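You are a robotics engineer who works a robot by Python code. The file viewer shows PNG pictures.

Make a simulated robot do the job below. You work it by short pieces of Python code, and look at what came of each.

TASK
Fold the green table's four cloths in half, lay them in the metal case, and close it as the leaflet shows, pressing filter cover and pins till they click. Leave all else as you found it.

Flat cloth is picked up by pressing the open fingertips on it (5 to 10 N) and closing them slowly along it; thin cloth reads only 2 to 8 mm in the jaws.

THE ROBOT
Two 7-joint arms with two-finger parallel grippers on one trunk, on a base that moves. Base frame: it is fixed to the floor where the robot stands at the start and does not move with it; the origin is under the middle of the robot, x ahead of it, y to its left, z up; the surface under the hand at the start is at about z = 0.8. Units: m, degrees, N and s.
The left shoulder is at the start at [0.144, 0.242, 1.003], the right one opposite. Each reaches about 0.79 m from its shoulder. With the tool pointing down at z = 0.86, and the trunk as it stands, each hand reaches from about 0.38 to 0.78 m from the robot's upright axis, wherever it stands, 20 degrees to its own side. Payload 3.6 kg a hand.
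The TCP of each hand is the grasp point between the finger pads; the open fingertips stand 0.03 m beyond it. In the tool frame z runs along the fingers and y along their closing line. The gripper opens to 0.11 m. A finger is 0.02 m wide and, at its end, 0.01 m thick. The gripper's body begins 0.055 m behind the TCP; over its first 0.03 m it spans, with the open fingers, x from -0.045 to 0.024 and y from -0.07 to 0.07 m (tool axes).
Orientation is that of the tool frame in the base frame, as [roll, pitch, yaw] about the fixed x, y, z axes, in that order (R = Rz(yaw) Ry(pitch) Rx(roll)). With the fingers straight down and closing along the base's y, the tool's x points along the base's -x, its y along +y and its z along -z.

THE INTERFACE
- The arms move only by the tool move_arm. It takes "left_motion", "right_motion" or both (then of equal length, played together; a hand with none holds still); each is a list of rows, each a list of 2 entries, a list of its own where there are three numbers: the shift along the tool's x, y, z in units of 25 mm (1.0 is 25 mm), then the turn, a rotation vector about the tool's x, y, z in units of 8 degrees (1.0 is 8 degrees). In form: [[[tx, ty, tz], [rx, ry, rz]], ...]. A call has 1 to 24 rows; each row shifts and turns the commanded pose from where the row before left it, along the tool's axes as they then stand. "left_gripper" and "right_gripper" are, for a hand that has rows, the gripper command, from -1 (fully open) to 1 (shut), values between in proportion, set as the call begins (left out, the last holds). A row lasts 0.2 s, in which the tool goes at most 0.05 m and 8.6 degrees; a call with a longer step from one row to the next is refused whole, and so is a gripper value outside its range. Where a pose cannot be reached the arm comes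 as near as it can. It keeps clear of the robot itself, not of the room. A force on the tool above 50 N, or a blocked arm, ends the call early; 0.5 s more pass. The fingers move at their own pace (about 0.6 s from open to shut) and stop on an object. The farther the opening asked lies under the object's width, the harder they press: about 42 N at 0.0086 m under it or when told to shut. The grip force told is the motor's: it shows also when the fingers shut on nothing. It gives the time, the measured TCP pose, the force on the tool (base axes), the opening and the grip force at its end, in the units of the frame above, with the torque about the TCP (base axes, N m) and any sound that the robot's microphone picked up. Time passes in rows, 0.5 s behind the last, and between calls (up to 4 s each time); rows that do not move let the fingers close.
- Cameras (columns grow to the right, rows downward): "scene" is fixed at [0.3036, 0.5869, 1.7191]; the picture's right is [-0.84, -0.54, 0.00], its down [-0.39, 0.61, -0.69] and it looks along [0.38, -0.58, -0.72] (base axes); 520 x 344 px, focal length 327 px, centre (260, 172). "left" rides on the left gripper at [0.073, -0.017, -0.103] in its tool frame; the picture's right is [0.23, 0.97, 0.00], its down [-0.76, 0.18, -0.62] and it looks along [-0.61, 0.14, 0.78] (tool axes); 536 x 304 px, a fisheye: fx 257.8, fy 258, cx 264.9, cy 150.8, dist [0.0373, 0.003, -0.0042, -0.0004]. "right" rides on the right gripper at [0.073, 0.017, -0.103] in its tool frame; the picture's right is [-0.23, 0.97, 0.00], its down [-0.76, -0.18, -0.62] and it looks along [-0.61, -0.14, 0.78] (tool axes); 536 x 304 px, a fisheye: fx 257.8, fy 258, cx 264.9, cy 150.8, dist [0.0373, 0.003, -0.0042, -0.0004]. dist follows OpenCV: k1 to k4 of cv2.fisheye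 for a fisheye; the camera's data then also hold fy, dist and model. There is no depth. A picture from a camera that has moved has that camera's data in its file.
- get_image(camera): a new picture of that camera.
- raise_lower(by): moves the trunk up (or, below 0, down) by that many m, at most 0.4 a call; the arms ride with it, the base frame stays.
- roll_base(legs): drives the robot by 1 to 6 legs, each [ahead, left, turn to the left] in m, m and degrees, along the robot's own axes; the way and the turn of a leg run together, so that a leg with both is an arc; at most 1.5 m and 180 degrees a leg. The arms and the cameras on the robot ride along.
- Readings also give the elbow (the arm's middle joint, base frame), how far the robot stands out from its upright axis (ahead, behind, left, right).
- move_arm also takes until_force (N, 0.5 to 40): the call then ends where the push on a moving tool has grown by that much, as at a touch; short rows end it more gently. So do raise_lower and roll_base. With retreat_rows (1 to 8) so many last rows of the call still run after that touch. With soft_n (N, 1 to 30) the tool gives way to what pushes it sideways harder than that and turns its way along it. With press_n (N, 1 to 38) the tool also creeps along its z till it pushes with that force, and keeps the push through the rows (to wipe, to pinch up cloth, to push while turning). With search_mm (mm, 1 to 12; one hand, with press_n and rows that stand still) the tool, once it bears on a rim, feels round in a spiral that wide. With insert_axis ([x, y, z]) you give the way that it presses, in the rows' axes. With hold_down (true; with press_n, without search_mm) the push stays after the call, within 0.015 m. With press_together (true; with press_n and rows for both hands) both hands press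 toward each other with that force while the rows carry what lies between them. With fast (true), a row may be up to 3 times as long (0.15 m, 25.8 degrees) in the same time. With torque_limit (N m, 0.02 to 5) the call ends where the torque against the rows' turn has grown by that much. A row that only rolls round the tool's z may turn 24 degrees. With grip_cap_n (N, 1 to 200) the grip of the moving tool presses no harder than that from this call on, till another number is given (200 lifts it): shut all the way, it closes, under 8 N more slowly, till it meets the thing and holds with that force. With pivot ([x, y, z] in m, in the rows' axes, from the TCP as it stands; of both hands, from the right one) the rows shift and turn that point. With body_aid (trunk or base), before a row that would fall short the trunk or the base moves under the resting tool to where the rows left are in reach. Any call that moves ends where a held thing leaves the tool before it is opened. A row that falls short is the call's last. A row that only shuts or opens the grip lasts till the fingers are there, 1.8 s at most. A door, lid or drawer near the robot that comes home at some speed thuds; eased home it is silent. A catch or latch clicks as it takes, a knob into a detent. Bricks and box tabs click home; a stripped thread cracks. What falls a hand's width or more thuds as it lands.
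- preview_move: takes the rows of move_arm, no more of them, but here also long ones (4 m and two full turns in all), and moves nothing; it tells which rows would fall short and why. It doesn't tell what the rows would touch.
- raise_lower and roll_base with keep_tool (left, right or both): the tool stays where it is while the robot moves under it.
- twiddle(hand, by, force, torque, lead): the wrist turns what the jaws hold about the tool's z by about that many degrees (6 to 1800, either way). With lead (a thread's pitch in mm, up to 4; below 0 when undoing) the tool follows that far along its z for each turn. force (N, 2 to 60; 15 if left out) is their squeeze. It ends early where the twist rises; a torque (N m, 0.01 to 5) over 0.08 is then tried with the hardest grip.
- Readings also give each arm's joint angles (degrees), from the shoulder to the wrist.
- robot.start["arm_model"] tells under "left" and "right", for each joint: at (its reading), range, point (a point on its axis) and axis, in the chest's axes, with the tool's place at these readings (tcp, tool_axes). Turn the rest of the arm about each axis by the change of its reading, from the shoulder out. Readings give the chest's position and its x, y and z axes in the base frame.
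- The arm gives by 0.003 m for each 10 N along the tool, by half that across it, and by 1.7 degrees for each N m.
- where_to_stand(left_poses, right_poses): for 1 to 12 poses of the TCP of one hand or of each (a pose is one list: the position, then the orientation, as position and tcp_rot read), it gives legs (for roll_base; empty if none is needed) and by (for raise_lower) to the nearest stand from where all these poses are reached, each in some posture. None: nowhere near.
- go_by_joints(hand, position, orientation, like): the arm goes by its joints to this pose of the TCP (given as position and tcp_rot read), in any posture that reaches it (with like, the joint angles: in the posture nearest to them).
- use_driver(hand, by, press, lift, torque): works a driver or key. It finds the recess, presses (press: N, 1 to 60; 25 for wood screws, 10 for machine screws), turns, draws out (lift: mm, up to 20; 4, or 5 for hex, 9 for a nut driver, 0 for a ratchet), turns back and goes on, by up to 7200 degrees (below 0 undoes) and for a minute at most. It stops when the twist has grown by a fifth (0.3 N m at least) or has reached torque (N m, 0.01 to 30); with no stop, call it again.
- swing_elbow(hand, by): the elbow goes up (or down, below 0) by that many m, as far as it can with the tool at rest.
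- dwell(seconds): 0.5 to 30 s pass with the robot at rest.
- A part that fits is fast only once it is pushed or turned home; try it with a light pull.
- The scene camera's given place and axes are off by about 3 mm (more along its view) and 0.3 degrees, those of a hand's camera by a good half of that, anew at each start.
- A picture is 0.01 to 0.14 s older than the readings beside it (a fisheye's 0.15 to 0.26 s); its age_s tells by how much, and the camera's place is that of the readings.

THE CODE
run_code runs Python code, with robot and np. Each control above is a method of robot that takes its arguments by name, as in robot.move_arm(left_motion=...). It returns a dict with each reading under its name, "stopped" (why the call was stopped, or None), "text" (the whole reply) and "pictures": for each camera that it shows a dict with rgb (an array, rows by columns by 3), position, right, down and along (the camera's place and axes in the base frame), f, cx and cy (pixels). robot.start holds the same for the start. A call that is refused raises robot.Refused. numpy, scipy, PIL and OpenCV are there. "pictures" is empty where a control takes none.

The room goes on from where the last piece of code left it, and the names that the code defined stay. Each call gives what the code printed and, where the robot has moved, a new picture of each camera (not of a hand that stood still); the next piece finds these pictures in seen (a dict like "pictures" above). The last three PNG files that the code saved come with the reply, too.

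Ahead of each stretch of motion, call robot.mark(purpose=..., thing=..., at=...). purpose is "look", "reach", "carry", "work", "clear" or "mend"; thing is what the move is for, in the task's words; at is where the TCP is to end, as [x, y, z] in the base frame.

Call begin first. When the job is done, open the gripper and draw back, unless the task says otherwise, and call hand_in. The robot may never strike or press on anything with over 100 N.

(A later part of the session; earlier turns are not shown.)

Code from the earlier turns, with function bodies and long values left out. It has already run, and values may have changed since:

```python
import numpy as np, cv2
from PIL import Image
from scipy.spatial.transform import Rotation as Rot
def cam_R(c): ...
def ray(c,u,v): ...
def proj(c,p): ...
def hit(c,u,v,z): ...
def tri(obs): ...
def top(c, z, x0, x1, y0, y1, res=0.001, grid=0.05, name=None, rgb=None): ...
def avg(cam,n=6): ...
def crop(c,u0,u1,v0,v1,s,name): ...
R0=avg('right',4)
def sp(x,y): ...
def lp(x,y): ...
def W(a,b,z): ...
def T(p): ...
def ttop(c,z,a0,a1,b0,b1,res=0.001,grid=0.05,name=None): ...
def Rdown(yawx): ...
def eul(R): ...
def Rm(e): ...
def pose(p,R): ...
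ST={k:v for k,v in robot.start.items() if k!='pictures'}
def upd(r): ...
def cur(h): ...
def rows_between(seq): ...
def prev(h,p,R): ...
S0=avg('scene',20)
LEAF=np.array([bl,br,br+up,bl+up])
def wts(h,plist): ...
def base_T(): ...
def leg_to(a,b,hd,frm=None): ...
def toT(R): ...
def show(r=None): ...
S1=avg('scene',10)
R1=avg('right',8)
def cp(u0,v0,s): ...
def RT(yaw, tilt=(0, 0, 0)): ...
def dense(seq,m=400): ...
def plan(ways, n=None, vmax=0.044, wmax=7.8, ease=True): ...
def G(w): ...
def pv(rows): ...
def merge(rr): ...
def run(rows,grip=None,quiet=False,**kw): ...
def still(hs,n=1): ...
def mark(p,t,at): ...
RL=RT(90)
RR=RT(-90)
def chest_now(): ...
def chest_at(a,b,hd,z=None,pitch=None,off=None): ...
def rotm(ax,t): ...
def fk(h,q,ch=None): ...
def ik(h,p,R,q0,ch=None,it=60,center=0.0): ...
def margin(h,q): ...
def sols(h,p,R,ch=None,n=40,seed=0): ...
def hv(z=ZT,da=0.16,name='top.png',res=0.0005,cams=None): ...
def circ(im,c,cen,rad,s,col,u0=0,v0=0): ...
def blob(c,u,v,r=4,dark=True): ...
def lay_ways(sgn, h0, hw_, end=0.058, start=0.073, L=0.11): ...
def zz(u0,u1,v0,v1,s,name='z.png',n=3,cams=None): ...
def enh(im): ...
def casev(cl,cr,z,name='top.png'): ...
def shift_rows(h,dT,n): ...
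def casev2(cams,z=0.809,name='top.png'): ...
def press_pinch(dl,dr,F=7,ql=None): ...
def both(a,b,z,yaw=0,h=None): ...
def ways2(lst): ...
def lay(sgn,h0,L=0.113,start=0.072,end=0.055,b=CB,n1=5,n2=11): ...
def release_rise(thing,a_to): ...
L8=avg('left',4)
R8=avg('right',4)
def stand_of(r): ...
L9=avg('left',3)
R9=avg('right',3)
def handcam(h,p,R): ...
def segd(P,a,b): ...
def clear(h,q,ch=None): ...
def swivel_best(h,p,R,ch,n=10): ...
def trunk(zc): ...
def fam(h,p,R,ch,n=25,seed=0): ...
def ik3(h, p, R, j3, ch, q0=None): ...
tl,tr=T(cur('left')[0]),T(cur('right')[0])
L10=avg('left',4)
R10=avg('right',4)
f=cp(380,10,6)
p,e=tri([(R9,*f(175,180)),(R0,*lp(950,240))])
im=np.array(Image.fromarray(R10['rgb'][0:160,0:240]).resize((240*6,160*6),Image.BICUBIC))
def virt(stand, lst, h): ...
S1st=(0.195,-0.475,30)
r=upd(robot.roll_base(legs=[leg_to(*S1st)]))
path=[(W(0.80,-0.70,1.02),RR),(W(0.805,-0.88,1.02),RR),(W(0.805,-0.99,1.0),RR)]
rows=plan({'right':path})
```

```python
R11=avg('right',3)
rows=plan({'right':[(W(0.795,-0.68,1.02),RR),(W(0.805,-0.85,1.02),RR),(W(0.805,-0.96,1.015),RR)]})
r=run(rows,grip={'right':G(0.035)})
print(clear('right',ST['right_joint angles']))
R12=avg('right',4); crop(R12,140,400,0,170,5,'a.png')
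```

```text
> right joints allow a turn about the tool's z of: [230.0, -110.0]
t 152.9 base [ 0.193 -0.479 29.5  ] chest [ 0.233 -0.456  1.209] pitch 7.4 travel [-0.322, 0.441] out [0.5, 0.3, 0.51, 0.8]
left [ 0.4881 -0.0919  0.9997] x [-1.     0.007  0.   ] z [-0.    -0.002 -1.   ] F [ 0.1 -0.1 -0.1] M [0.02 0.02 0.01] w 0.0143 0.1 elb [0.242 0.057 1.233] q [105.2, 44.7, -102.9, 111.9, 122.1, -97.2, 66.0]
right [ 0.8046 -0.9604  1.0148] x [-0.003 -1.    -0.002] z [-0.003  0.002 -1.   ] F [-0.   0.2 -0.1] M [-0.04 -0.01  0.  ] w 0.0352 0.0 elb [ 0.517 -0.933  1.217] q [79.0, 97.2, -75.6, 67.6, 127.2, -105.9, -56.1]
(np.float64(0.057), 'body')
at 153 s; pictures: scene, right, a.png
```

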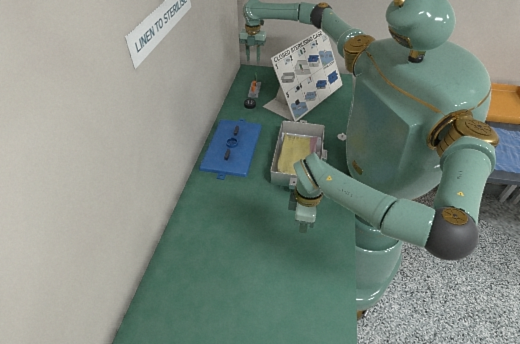

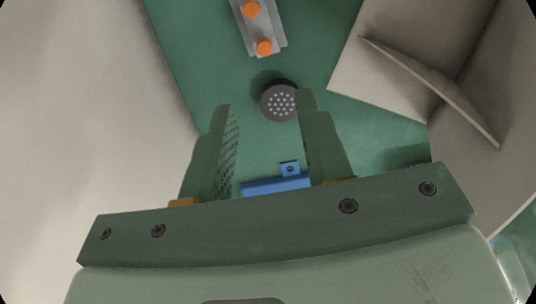

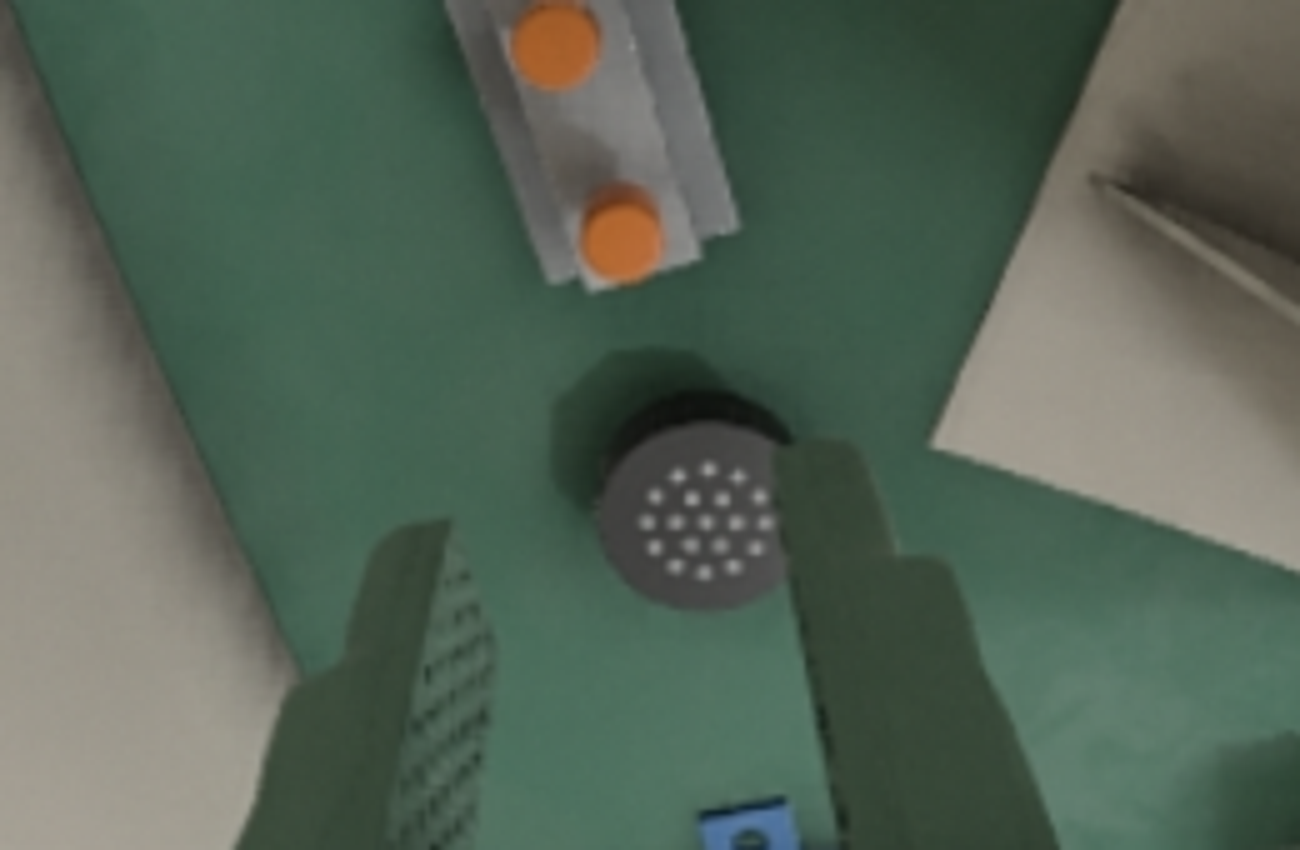

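```python
rows=plan({'right':[(W(0.804,-1.015,0.995),RR),(W(0.803,-1.035,0.95),RR)]},n=5); print(pv(rows))
r=run(rows)
print(clear('right',ST['right_joint angles']))
R13=avg('right',4); S13=avg('scene',4); crop(R13,150,400,0,200,6,'a.png'); crop(S13,220,380,0,125,8,'b.png')
```

```text
(5, 'every row is in reach')
  > right joints allow a turn about the tool's z of: [250.0, -90.0]
t 155.0 base [ 0.193 -0.479 29.5  ] chest [ 0.233 -0.456  1.209] pitch 7.4 travel [-0.322, 0.441] out [0.5, 0.3, 0.51, 0.87]
left [ 0.4882 -0.0921  0.9997] x [-1.     0.007  0.   ] z [-0.    -0.002 -1.   ] F [ 0.3 -0.1  0. ] M [0.01 0.05 0.  ] w 0.0143 0.1 elb [0.242 0.057 1.233] q [105.2, 44.7, -102.9, 111.9, 122.1, -97.2, 66.0]
right [ 0.8038 -1.0343  0.9501] x [ 0.007 -1.    -0.002] z [ 0.002  0.002 -1.   ] F [0.  0.1 0. ] M [-0.02 -0.   -0.01] w 0.0352 0.1 elb [ 0.546 -0.915  1.198] q [72.8, 90.5, -84.8, 43.5, 131.8, -91.8, -82.2]
(np.float64(0.066), 'fore')
at 155 s; pictures: scene, right, a.png, b.png
```

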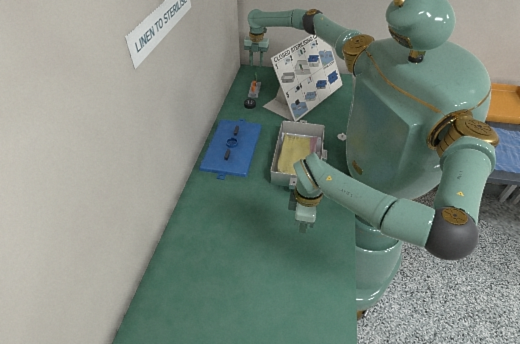

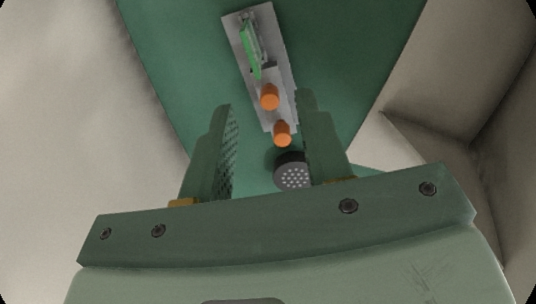

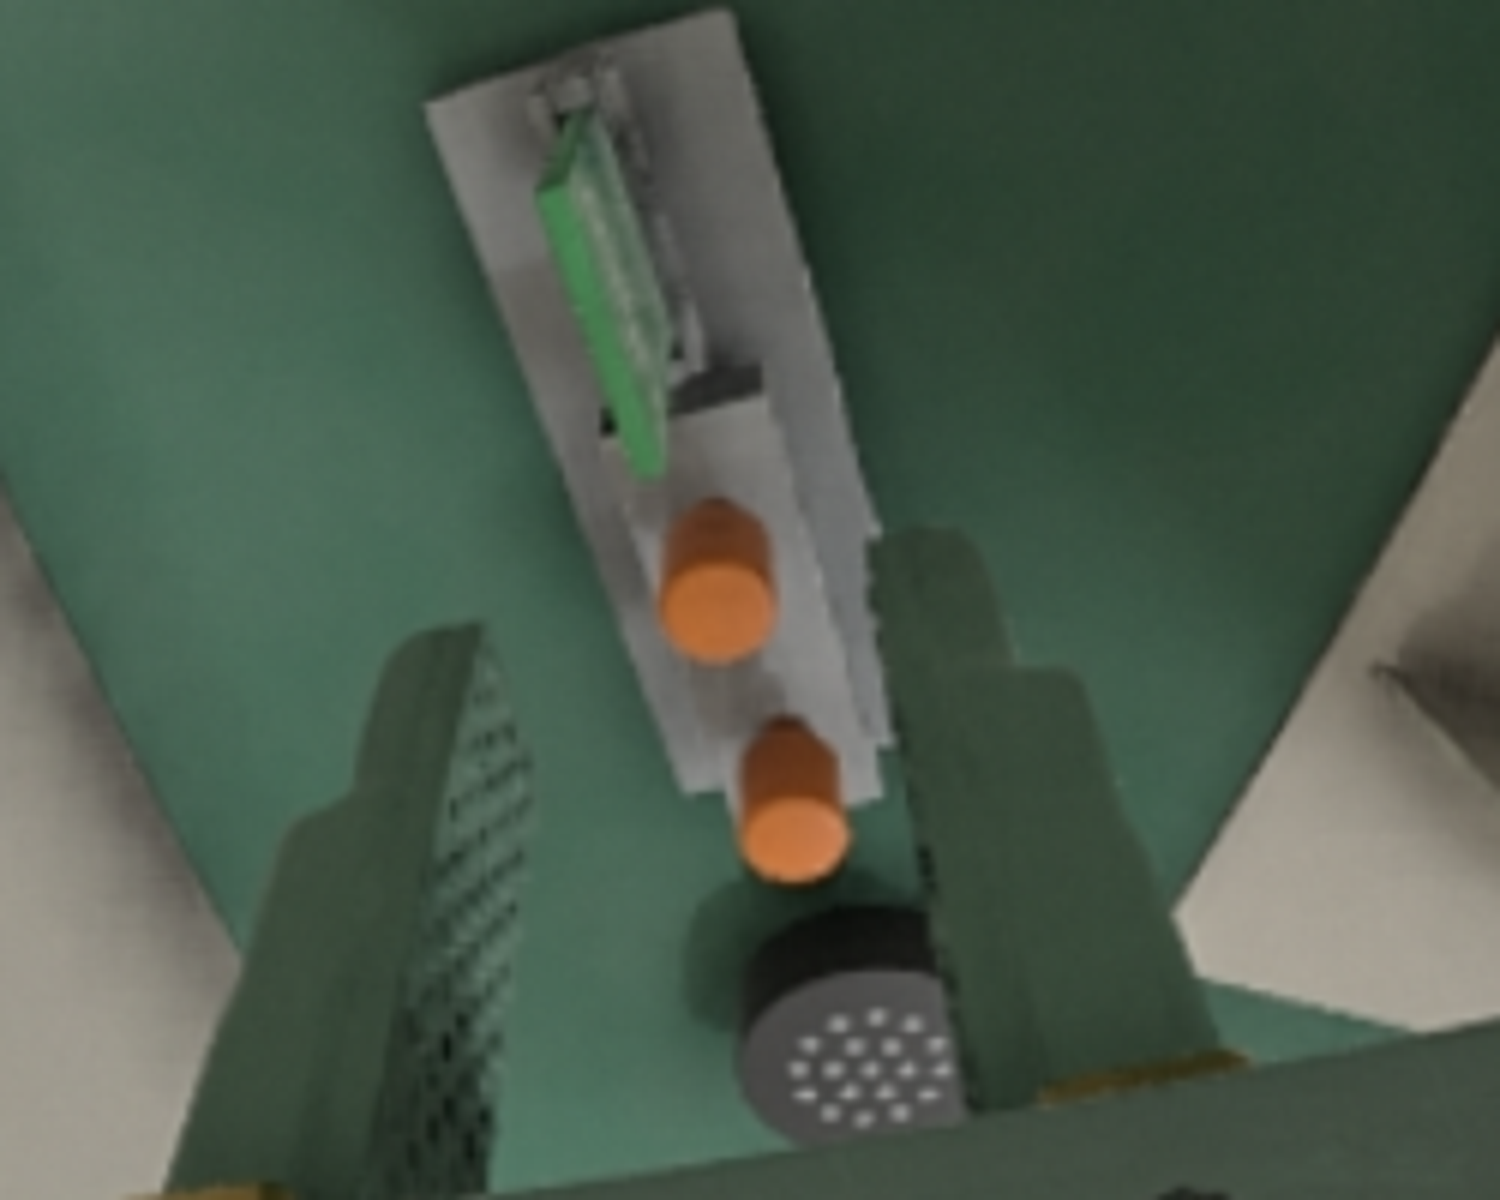

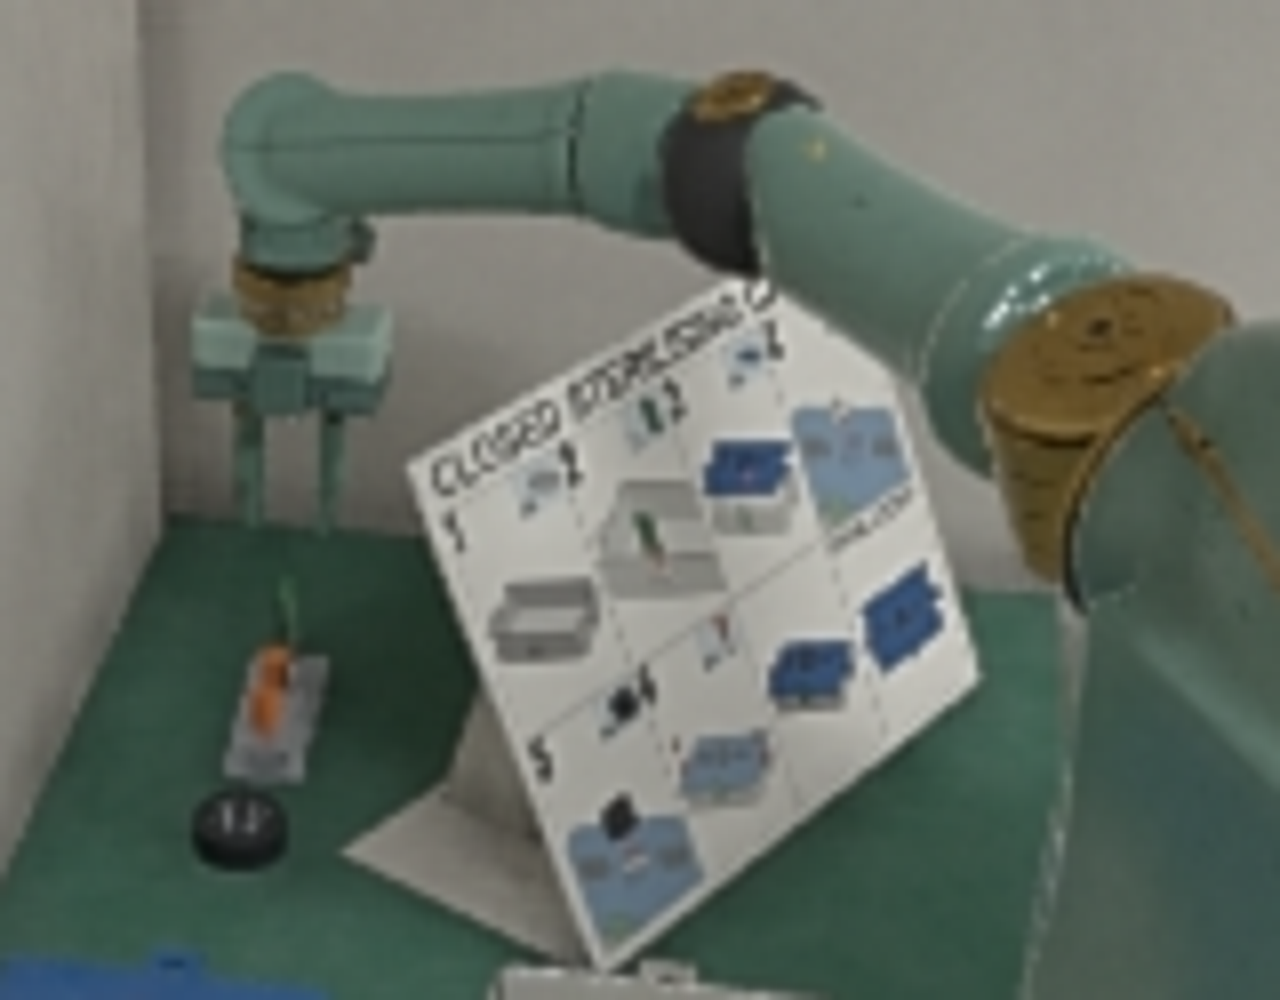

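```python
f12=cp(140,0,5); f13=cp(150,0,6); f0=cp(235,65,24)
for nm,a,b in[('pin1 top',(622,243),(794,840)),('pin2 top',(555,47),(718,611)),('cover top',(706,522),(871,1070)),('holder corner',(549,283),(684,793)),('block corner',(702,259),(882,797))]:
    p,e=tri([(R12,*f12(*a)),(R13,*f13(*b))]); print(nm,np.round(T(p),4),e)
for z in(0.865,0.875,0.885):
    A=T(hit(R13,*f13(549,186),z)); B=T(hit(R13,*f13(650,478),z)); print(z,np.round(A,4),np.round(B,4),round(np.linalg.norm(A-B),4),np.round(np.degrees(np.arctan2(A[0]-B[0],B[1]-A[1])),1),np.round(proj(S0,W(*A)),1),np.round(proj(S0,W(*B)),1))
print('scene card top',f0(492,172),f0(497,240))
for z in(0.812,0.82):
    print(z,np.round(T(hit(R13,*f13(580,110),z)),4),np.round(T(hit(R13,*f13(665,345),z)),4))
print('holder',[np.round(T(hit(R13,*f13(*p),0.807)),4) for p in[(425,103),(730,8),(684,793)]])
print('pin top in scene',proj(S0,tri([(R12,*f12(622,243)),(R13,*f13(794,840))])[0]),f0(435,520))
```

```text
pin1 top [ 0.8052 -0.9581  0.8501] [array([ 0.7, -0.2]), array([-0.8,  0.2])]
pin2 top [ 0.8085 -1.0015  0.8498] [array([ 0.8, -0.2]), array([-0.8,  0.2])]
cover top [ 0.8029 -0.8713  0.8183] [array([ 0.8, -0.3]), array([-0.8,  0.2])]
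holder corner [ 0.8284 -0.9389  0.8021] [array([ 0.7, -0.2]), array([-0.7,  0.2])]
block corner [ 0.79   -0.9415  0.819 ] [array([ 0.5, -0.2]), array([-0.5,  0.2])]
0.865 [ 0.8135 -1.0707  0.865 ] [ 0.8107 -1.0305  0.865 ] 0.0403 4.0 [254.6  72.2] [253.6  76.2]
0.875 [ 0.8121 -1.0726  0.875 ] [ 0.8095 -1.0346  0.875 ] 0.0382 4.0 [255.   70.2] [254.  74.]
0.885 [ 0.8108 -1.0746  0.885 ] [ 0.8083 -1.0386  0.885 ] 0.036 4.0 [255.3  68.3] [254.4  71.9]
scene card top (255.02083333333334, 71.6875) (255.22916666666666, 74.52083333333333)
0.812 [ 0.8133 -1.0711  0.812 ] [ 0.8095 -1.0311  0.812 ]
0.82 [ 0.8124 -1.0722  0.82  ] [ 0.8087 -1.0336  0.82  ]
holder [array([ 0.8366, -1.0775,  0.807 ]), array([ 0.7881, -1.0807,  0.807 ]), array([ 0.8266, -0.9422,  0.807 ])]
pin top in scene [251.83382363  86.53438349] (252.64583333333334, 86.1875)
at 155 s; pictures: none, as the robot has not moved
```

```python
def tool_hit(c,h,u,v,zt,pose_=None):
    p,R=cur(h) if pose_ is None else pose_
    o=R.T@(np.asarray(c['position'])-p); d=R.T@ray(c,u,v); return o+d*(zt-o[2])/d[2]
print(tool_hit(R13,'right',*f13(482,624),0.03),tool_hit(R13,'right',*f13(868,540),0.03),ST['right_grip_width'])
print('far corner',tool_hit(R13,'right',*f13(535,770),0.03))
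ims=[]
for c in(R1,R9,L9,R10,L10,R8,L8):
    ims.append(ttop(c,0.851,0.41,0.46,-0.575,-0.49,res=0.0002,grid=0.01))
ims.append(ims[0]*0)
Image.fromarray(np.vstack([np.hstack(ims[:4]),np.hstack(ims[4:])])).save('top.png')
Rc=RT(-86); Rc=Rot.from_rotvec(np.radians(10)*Rc[:,1]).as_matrix()@Rc; print(np.round(toT(Rc),3))
pc=W(0.8105,-1.051,0.854)-0.03*Rc[:,2]; print(T(pc))
rows=plan({'right':[(pc+[0,0,0.035],Rc),(pc,Rc)]},n=6); print(pv(rows))
q,e,_=ik('right',pc,Rc,ST['right_joint angles']); print(np.round(q),e,clear('right',q))
```

```text
[ 0.00760549 -0.01947131  0.03      ] [0.00795874 0.01844873 0.03      ] 0.0352
far corner [-0.00996122 -0.01923603  0.03      ]
[[ 0.069 -0.998  0.012]
 [-0.982 -0.07  -0.173]
 [ 0.174  0.    -0.985]]
[ 0.81013661 -1.04580324  0.88354423]
(6, 'every row is in reach')
[ 66.  85. -92.  42. 125. -74. -88.] 5.995766716628004e-07 (np.float64(0.025), 'fore')
at 155 s; pictures: scene, top.png
```

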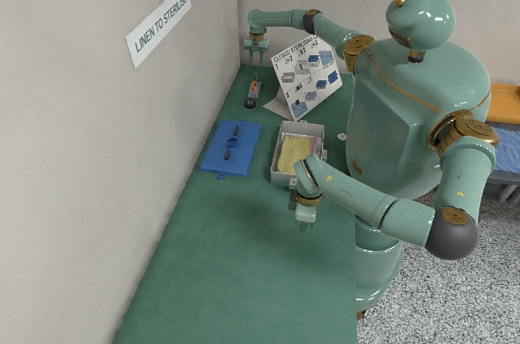

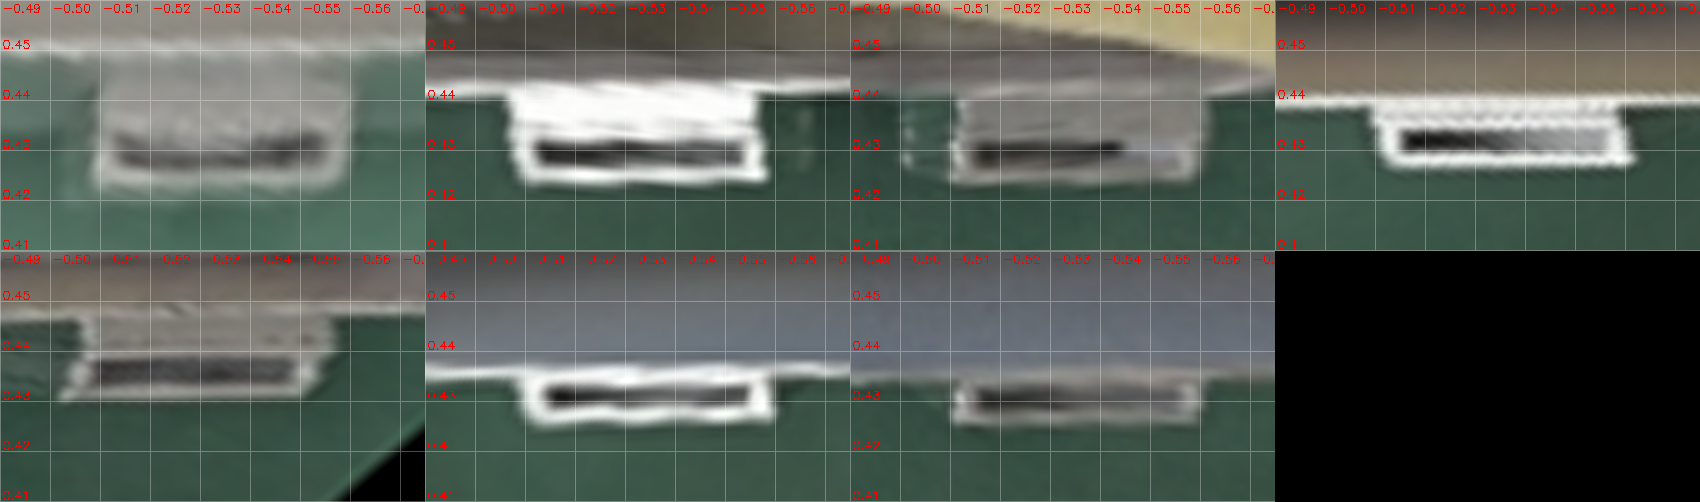

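```python
pc=W(0.8112,-1.051,0.854)-0.03*Rc[:,2]
rows=plan({'right':[(pc+[0,0,0.03],Rc),(pc,Rc)]},n=7)
mark('reach','green card',pc)
r=run(rows,grip={'right':G(0.022)})
print(clear('right',ST['right_joint angles']))
R14=avg('right',3); crop(R14,180,350,0,200,6,'a.png'); crop(avg('scene',3),220,380,0,125,8,'b.png')
```

```text
> right joints allow a turn about the tool's z of: [260.0, -80.0]
t 156.7 base [ 0.193 -0.479 29.5  ] chest [ 0.233 -0.456  1.209] pitch 7.4 travel [-0.322, 0.441] out [0.5, 0.3, 0.51, 0.86]
left [ 0.4882 -0.0919  0.9997] x [-1.     0.007  0.   ] z [-0.    -0.002 -1.   ] F [ 0.1 -0.  -0.1] M [0.01 0.02 0.  ] w 0.0143 0.1 elb [0.242 0.057 1.233] q [105.2, 44.7, -102.9, 111.9, 122.1, -97.2, 66.0]
right [ 0.8109 -1.0462  0.8829] x [ 0.062 -0.983  0.175] z [ 0.011 -0.175 -0.985] F [ 0.4 -0.2  0. ] M [ 0.02  0.04 -0.01] w 0.0231 0.1 elb [ 0.562 -0.901  1.175] q [64.0, 84.8, -90.2, 41.6, 124.5, -73.9, -87.3]
(np.float64(0.024), 'fore')
at 157 s; pictures: scene, right, a.png, b.png
```

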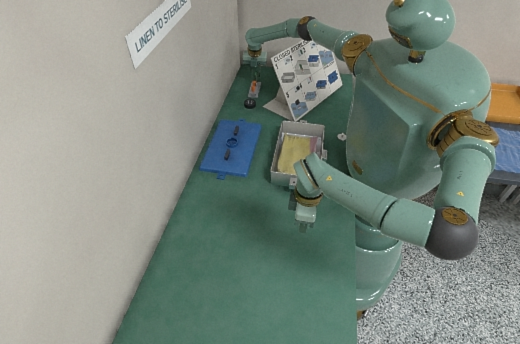

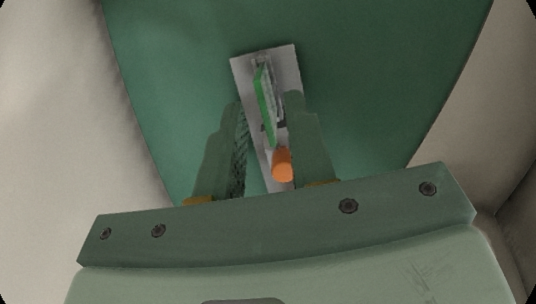

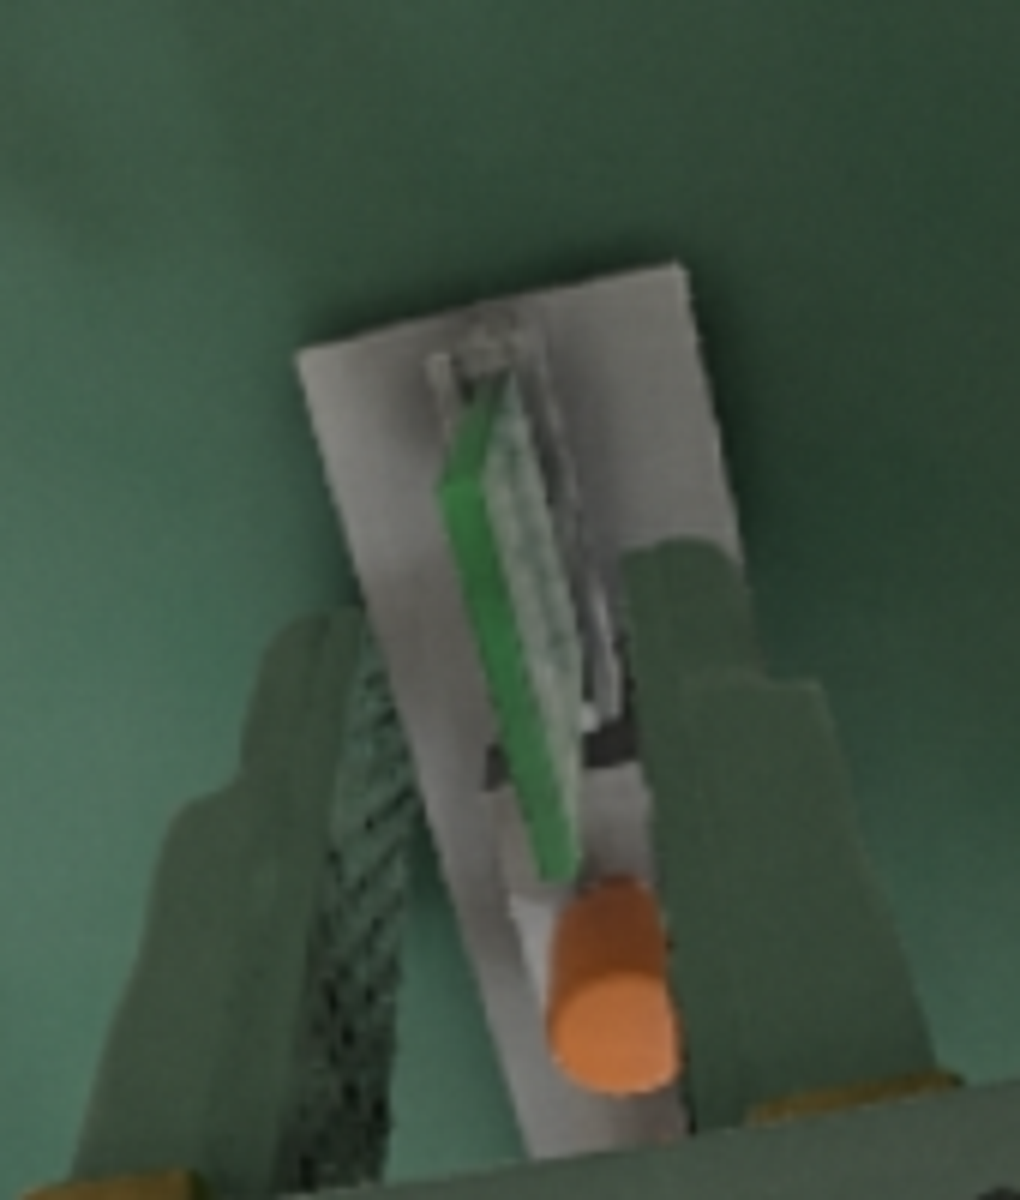

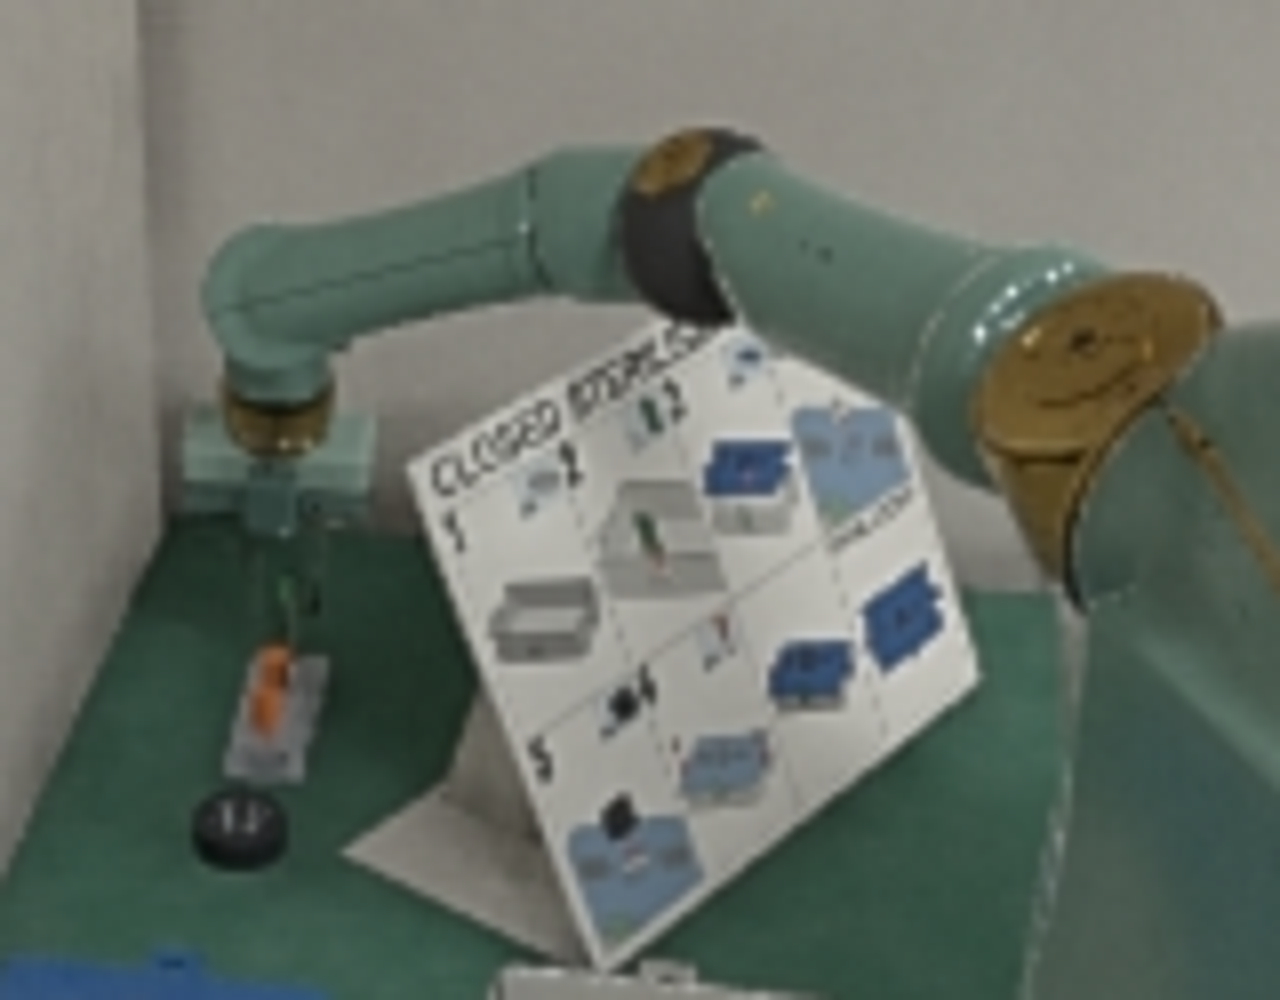

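```python
f14=cp(180,0,6)
tops=[]
for nm,a,b in[('far top',(549,186),(461,484)),('near top',(650,478),(557,880)),('pin2',(718,611),(615,1033))]:
    p,e=tri([(R13,*f13(*a)),(R14,*f14(*b))]); print(nm,np.round(T(p),4),e); tops.append(p)
ztop=(tops[0][2]+tops[1][2])/2; tipz=(cur('right')[0]+0.03*cur('right')[1][:,2])[2]; print(ztop,tipz)
if 0.008<ztop-tipz<0.02:
    r=run(still(['right'],1),grip={'right':1},grip_cap_n=14)
    R15=avg('right',3); PG15=cur('right')
    p,R=cur('right'); mark('carry','green card',W(0.43,-0.528,0.90))
    r=run(plan({'right':[(p+[0,0,0.07],R)]},n=6))
    R16=avg('right',3); crop(R16,180,350,0,200,6,'a.png')
```

```text
far top [ 0.8103 -1.0756  0.8876] [array([ 0. , -0.8]), array([-0.1,  1.2])]
near top [ 0.8113 -1.0277  0.8575] [array([ 0.4, -0.3]), array([-0.5,  0.4])]
pin2 [ 0.809  -0.9943  0.8357] [array([ 0.1, -0.1]), array([-0.2,  0.1])]
0.8725765770550582 0.853364904600767
  > right joints allow a turn about the tool's z of: [260.0, -80.0]
t 159.4 base [ 0.193 -0.479 29.5  ] chest [ 0.233 -0.456  1.209] pitch 7.4 travel [-0.323, 0.441] out [0.5, 0.3, 0.51, 0.86]
left [ 0.4881 -0.0919  0.9997] x [-1.     0.007  0.   ] z [-0.    -0.002 -1.   ] F [ 0.1 -0.2 -0.1] M [0.02 0.03 0.  ] w 0.0143 0.1 elb [0.242 0.057 1.233] q [105.2, 44.7, -102.9, 111.8, 122.1, -97.2, 66.0]
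right [ 0.8106 -1.0455  0.8835] x [ 0.062 -0.983  0.175] z [ 0.011 -0.175 -0.985] F [ 0.6 -0.   1.2] M [-0.01 -0.01 -0.02] w 0.0032 13.6 elb [ 0.562 -0.902  1.176] q [64.0, 85.0, -90.1, 42.1, 124.3, -74.0, -86.9]
  > right joints allow a turn about the tool's z of: [250.0, -90.0]
t 160.9 base [ 0.193 -0.479 29.5  ] chest [ 0.234 -0.456  1.209] pitch 7.4 travel [-0.323, 0.441] out [0.5, 0.3, 0.51, 0.86]
left [ 0.4883 -0.092   0.9997] x [-1.     0.007  0.   ] z [-0.    -0.002 -1.   ] F [ 0.2 -0.1  0.1] M [0.01 0.05 0.  ] w 0.0143 0.0 elb [0.242 0.057 1.233] q [105.2, 44.6, -102.9, 111.8, 122.1, -97.2, 66.0]
right [ 0.8108 -1.046   0.9526] x [ 0.06  -0.982  0.177] z [ 0.011 -0.177 -0.984] F [ 0.2  0.2 -0.3] M [-0.04  0.03 -0.01] w 0.0032 13.4 elb [ 0.541 -0.918  1.201] q [70.8, 91.5, -81.8, 49.8, 118.2, -87.7, -78.8]
at 161 s; pictures: scene, right, a.png
```

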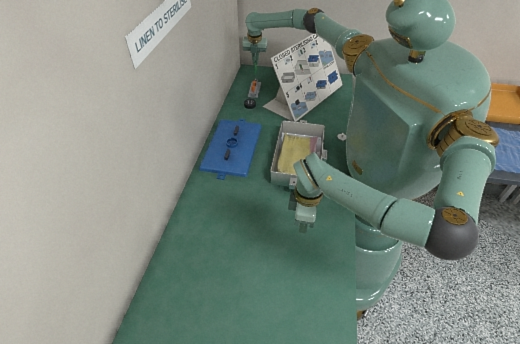

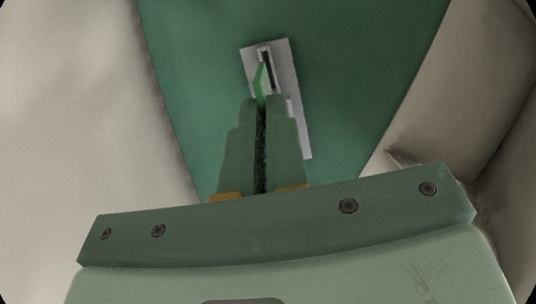

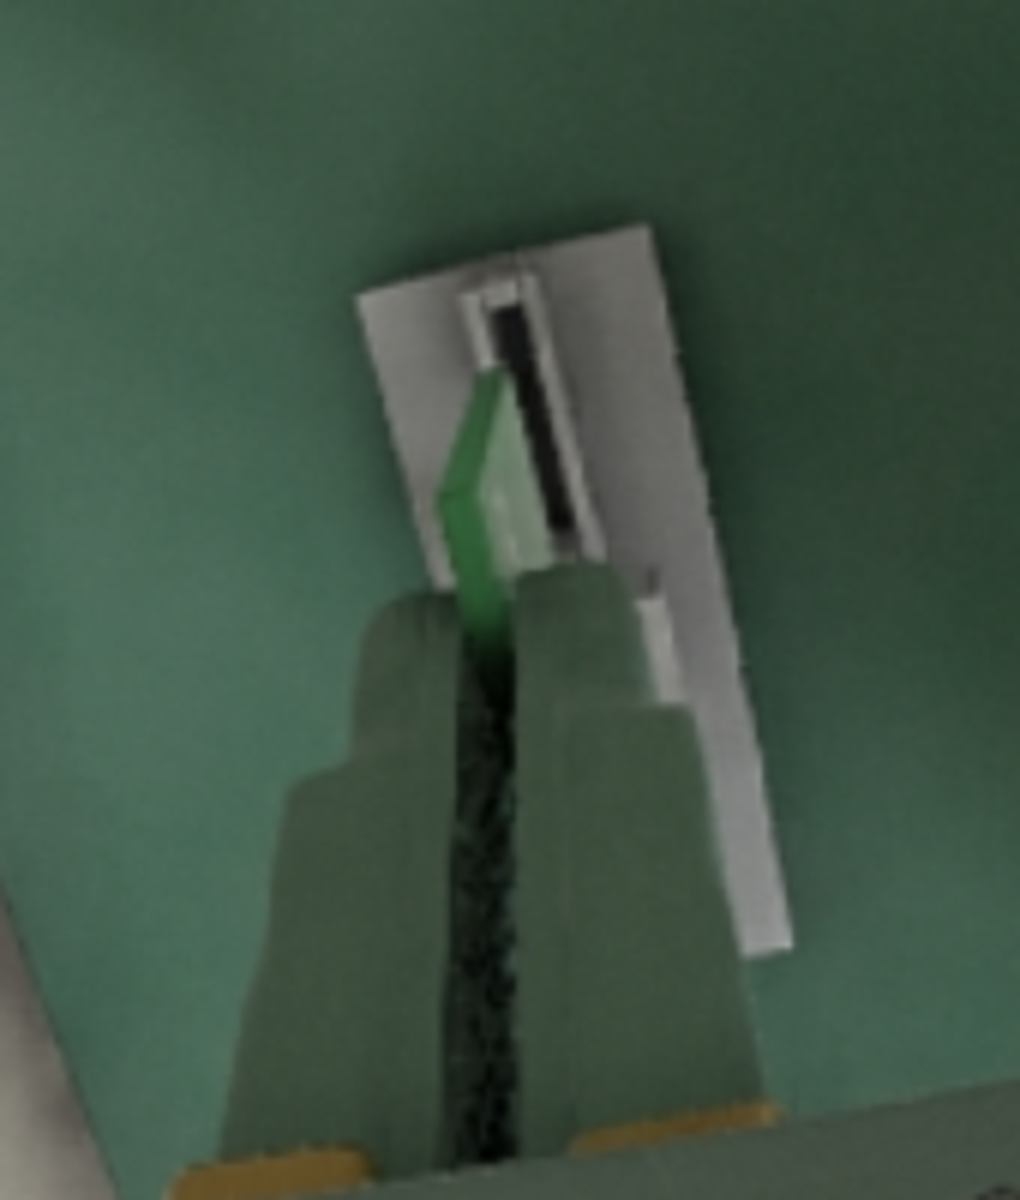

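```python
RZ=lambda d:Rot.from_euler('z',d,degrees=True).as_matrix()
Rs=RZ(-3.6)@PG15[1]; print(np.round(toT(Rs),3))
S2st=(0.085,-0.43,0.0)
def at_stand(stand,p,R):
    return virt(stand,[(p,R)],None)[0]
pe,Re=at_stand(S2st,W(0.46,-0.56,1.0),Rs); print(T(pe))
rows=plan({'right':[(W(0.808,-0.97,1.01),Rc),(W(0.80,-0.80,1.02),Rc),(W(0.75,-0.60,1.015),RZ(12)@Rc),(pe,Re)]}); print(pv(rows))
r=run(rows,quiet=True)
if not r['stopped']:
    r=upd(robot.roll_base(legs=[leg_to(*S2st)]))
show(r)
rows=plan({'right':[(W(0.433,-0.53,0.975),Rs),(W(0.430,-0.5275,0.945),Rs)]},n=5); print(pv(rows))
```

```text
[[ 0.    -1.    -0.   ]
 [-0.985  0.    -0.175]
 [ 0.175  0.    -0.985]]
[ 0.58329534 -0.40712614  1.        ]
(19, 'every row is in reach')
t 167.3 base [ 0.085 -0.43   0.2  ] chest [ 0.131 -0.43   1.21 ] pitch 7.3 travel [-0.323, 0.44] out [0.5, 0.3, 0.51, 0.45]
left [ 0.532  -0.2377  0.9998] x [-0.869  0.495  0.   ] z [-0.001 -0.002 -1.   ] F [-0.1 -0.4 -0.1] M [0.06 0.01 0.01] w 0.0143 0.0 elb [0.39  0.011 1.234] q [105.0, 44.6, -103.0, 111.8, 121.9, -97.1, 65.9]
right [ 0.4571 -0.5586  1.0014] x [ 0.007 -0.985  0.174] z [ 0.003 -0.174 -0.985] F [-0.2 -0.4 -0.2] M [ 0.03 -0.02  0.  ] w 0.0032 12.8 elb [ 0.43  -0.813  1.177] q [90.6, 32.4, -86.6, 122.9, 131.5, -129.1, 46.5]
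(5, 'every row is in reach')
at 167 s; pictures: scene, right, left
```

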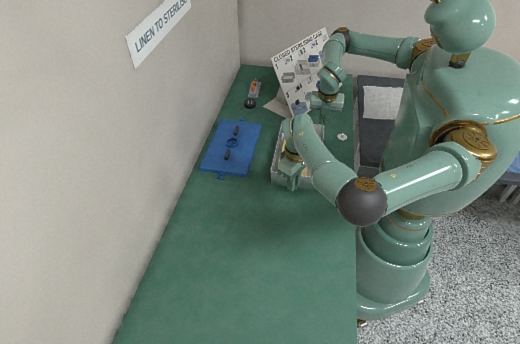

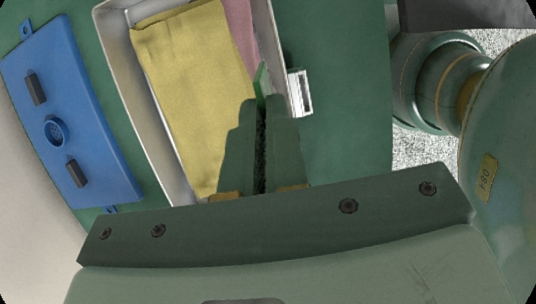

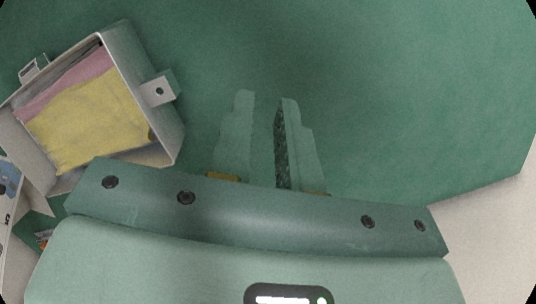

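```python
R17=avg('right',4)
a=ttop(R17,0.851,0.41,0.46,-0.575,-0.49,res=0.0001,grid=0.005)
r=run(rows)
R18=avg('right',4); L18=avg('left',4)
b=ttop(R18,0.851,0.41,0.46,-0.575,-0.49,res=0.0001,grid=0.005)
Image.fromarray(np.hstack([a,b])).save('top.png')
crop(R18,220,320,20,140,9,'a.png'); crop(L18,0,110,20,130,9,'b.png')
```

```text
> right joints allow a turn about the tool's z of: [130.0, -240.0]
t 168.6 base [ 0.085 -0.43   0.2  ] chest [ 0.132 -0.43   1.21 ] pitch 7.3 travel [-0.323, 0.44] out [0.5, 0.3, 0.51, 0.41]
left [ 0.5323 -0.2377  0.9996] x [-0.869  0.495  0.   ] z [-0.001 -0.002 -1.   ] F [ 0.  -0.4  0.1] M [0.07 0.03 0.  ] w 0.0143 0.1 elb [0.39  0.011 1.234] q [105.0, 44.6, -103.0, 111.8, 121.9, -97.1, 65.9]
right [ 0.4295 -0.5275  0.9449] x [-0.002 -0.985  0.172] z [ 0.001 -0.172 -0.985] F [-0.1 -0.2  0.1] M [ 0.02 -0.01  0.  ] w 0.0032 14.1 elb [ 0.435 -0.784  1.133] q [82.4, 26.5, -90.3, 123.1, 120.9, -126.6, 51.7]
at 169 s; pictures: scene, right, top.png, a.png, b.png
```

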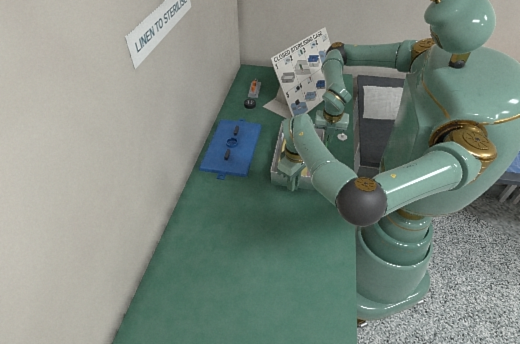

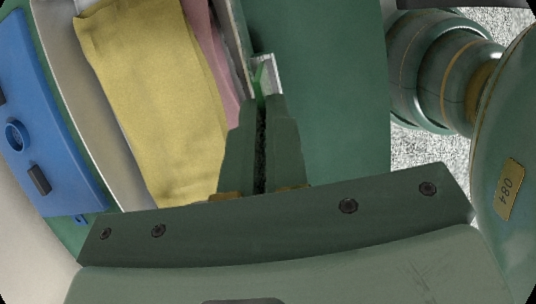

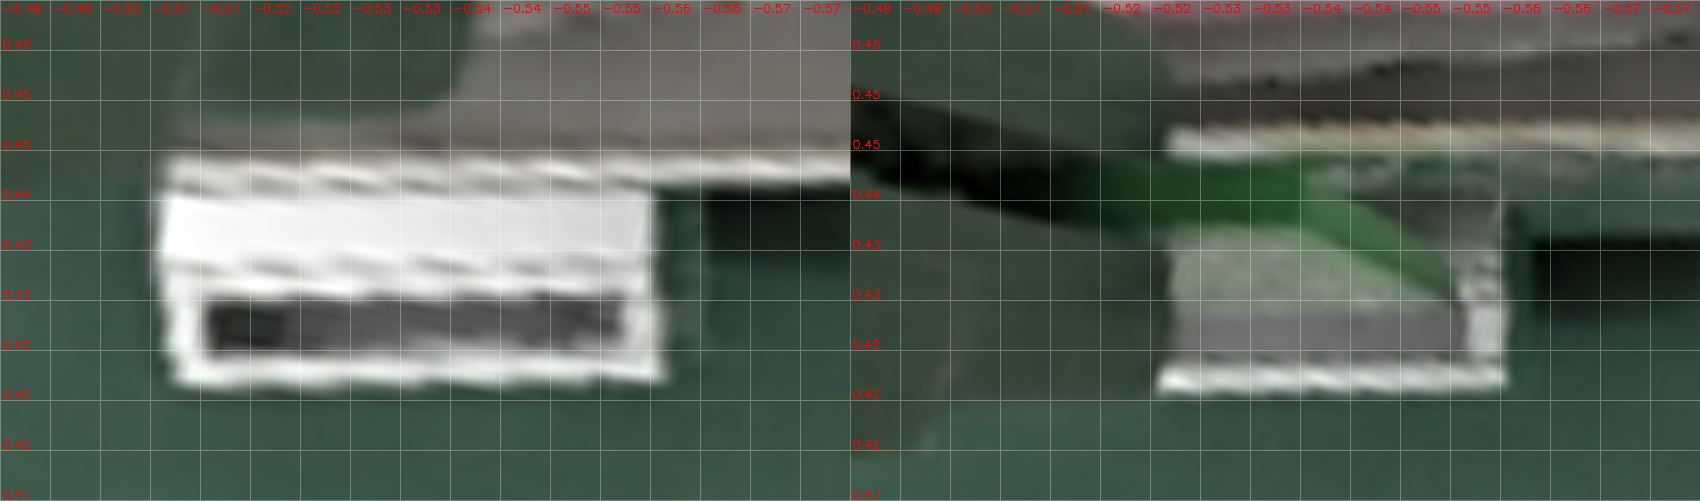

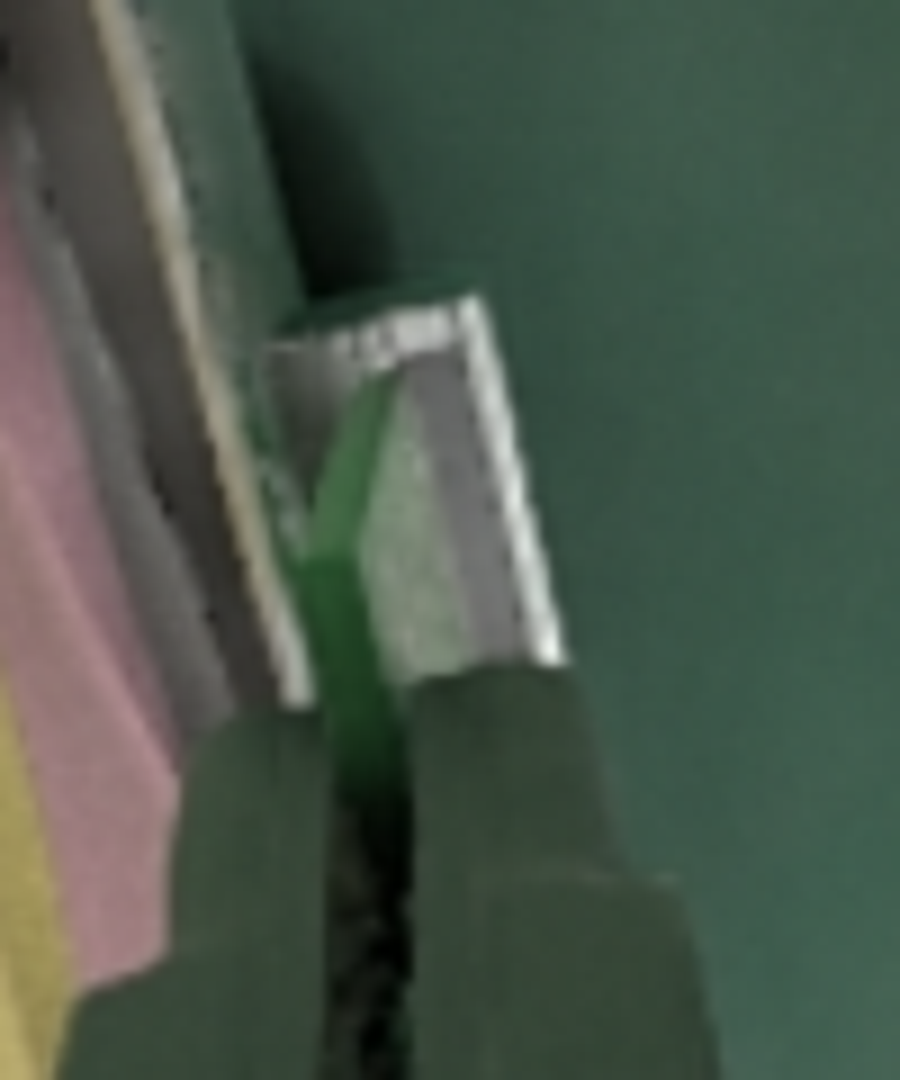

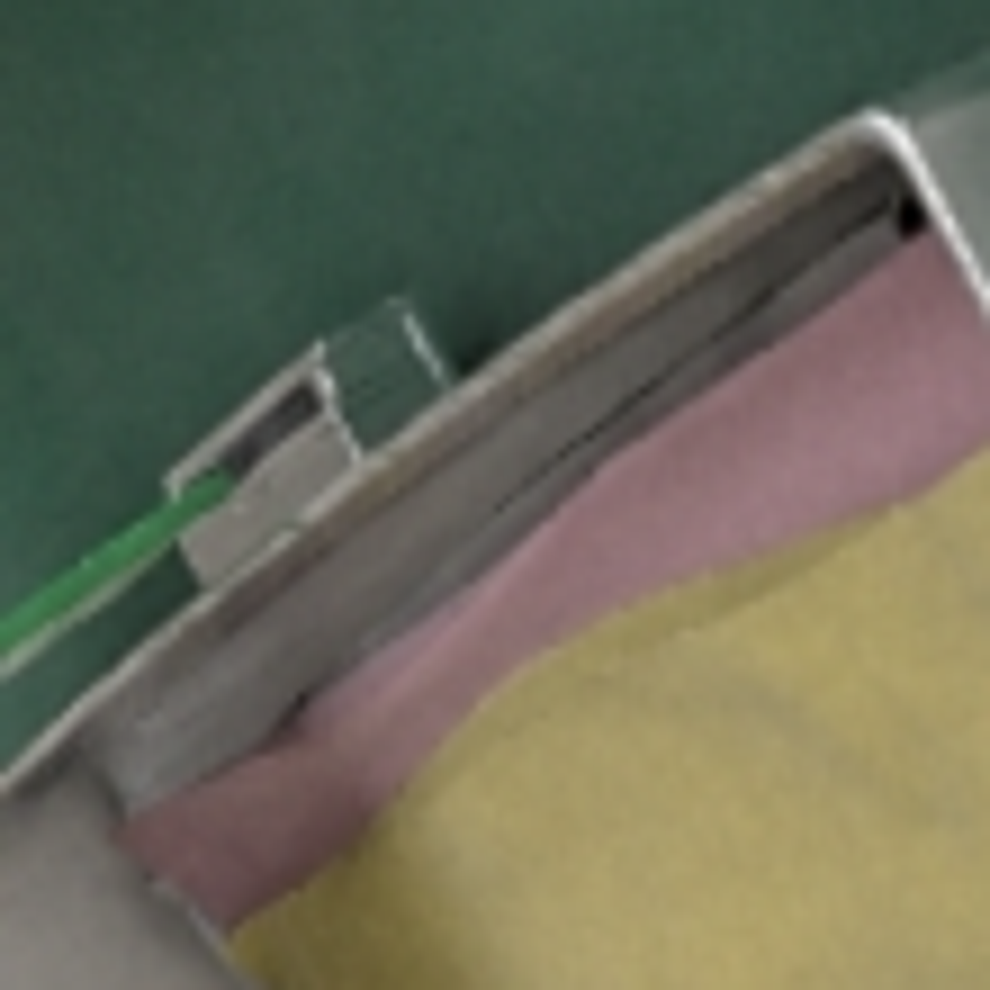

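```python
p,R=cur('right')
rows=plan({'right':[(W(0.4279,-0.5252,0.937),Rs),(W(0.4277,-0.525,0.929),Rs)]},n=3)
r=run(rows,until_force=3)
R19=avg('right',4); L19=avg('left',4)
Image.fromarray(ttop(R19,0.851,0.41,0.46,-0.575,-0.49,res=0.0001,grid=0.005)).save('top.png')
crop(R19,220,320,20,140,9,'a.png'); crop(L19,0,70,40,110,14,'b.png')
```

```text
STOPPED: stopped in row 3 (right hand): the force on the tool changed by as much as was asked; the commanded pose now lies on the row's line, as far along as the tool got
  > right joints allow a turn about the tool's z of: [130.0, -240.0]
  > stopped in row 3 (right hand): the force on the tool changed by as much as was asked; the commanded pose now lies on the row's line, as far along as the tool got
t 170.0 base [ 0.085 -0.43   0.2  ] chest [ 0.131 -0.43   1.21 ] pitch 7.3 travel [-0.324, 0.44] out [0.5, 0.3, 0.51, 0.41]
left [ 0.5321 -0.2376  0.9996] x [-0.869  0.495  0.   ] z [-0.001 -0.002 -1.   ] F [-0.1 -0.3  0. ] M [0.04 0.01 0.01] w 0.0143 0.1 elb [0.39  0.011 1.234] q [105.0, 44.6, -103.0, 111.8, 121.9, -97.1, 65.9]
right [ 0.4291 -0.5251  0.933 ] x [-0.002 -0.985  0.174] z [ 0.003 -0.174 -0.985] F [-0.1 -0.1 -0.1] M [-0.01 -0.02  0.  ] w 0.0032 13.8 elb [ 0.433 -0.781  1.124] q [80.7, 26.1, -90.9, 122.3, 118.4, -125.9, 51.1]
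at 170 s; pictures: scene, right, top.png, a.png, b.png
```

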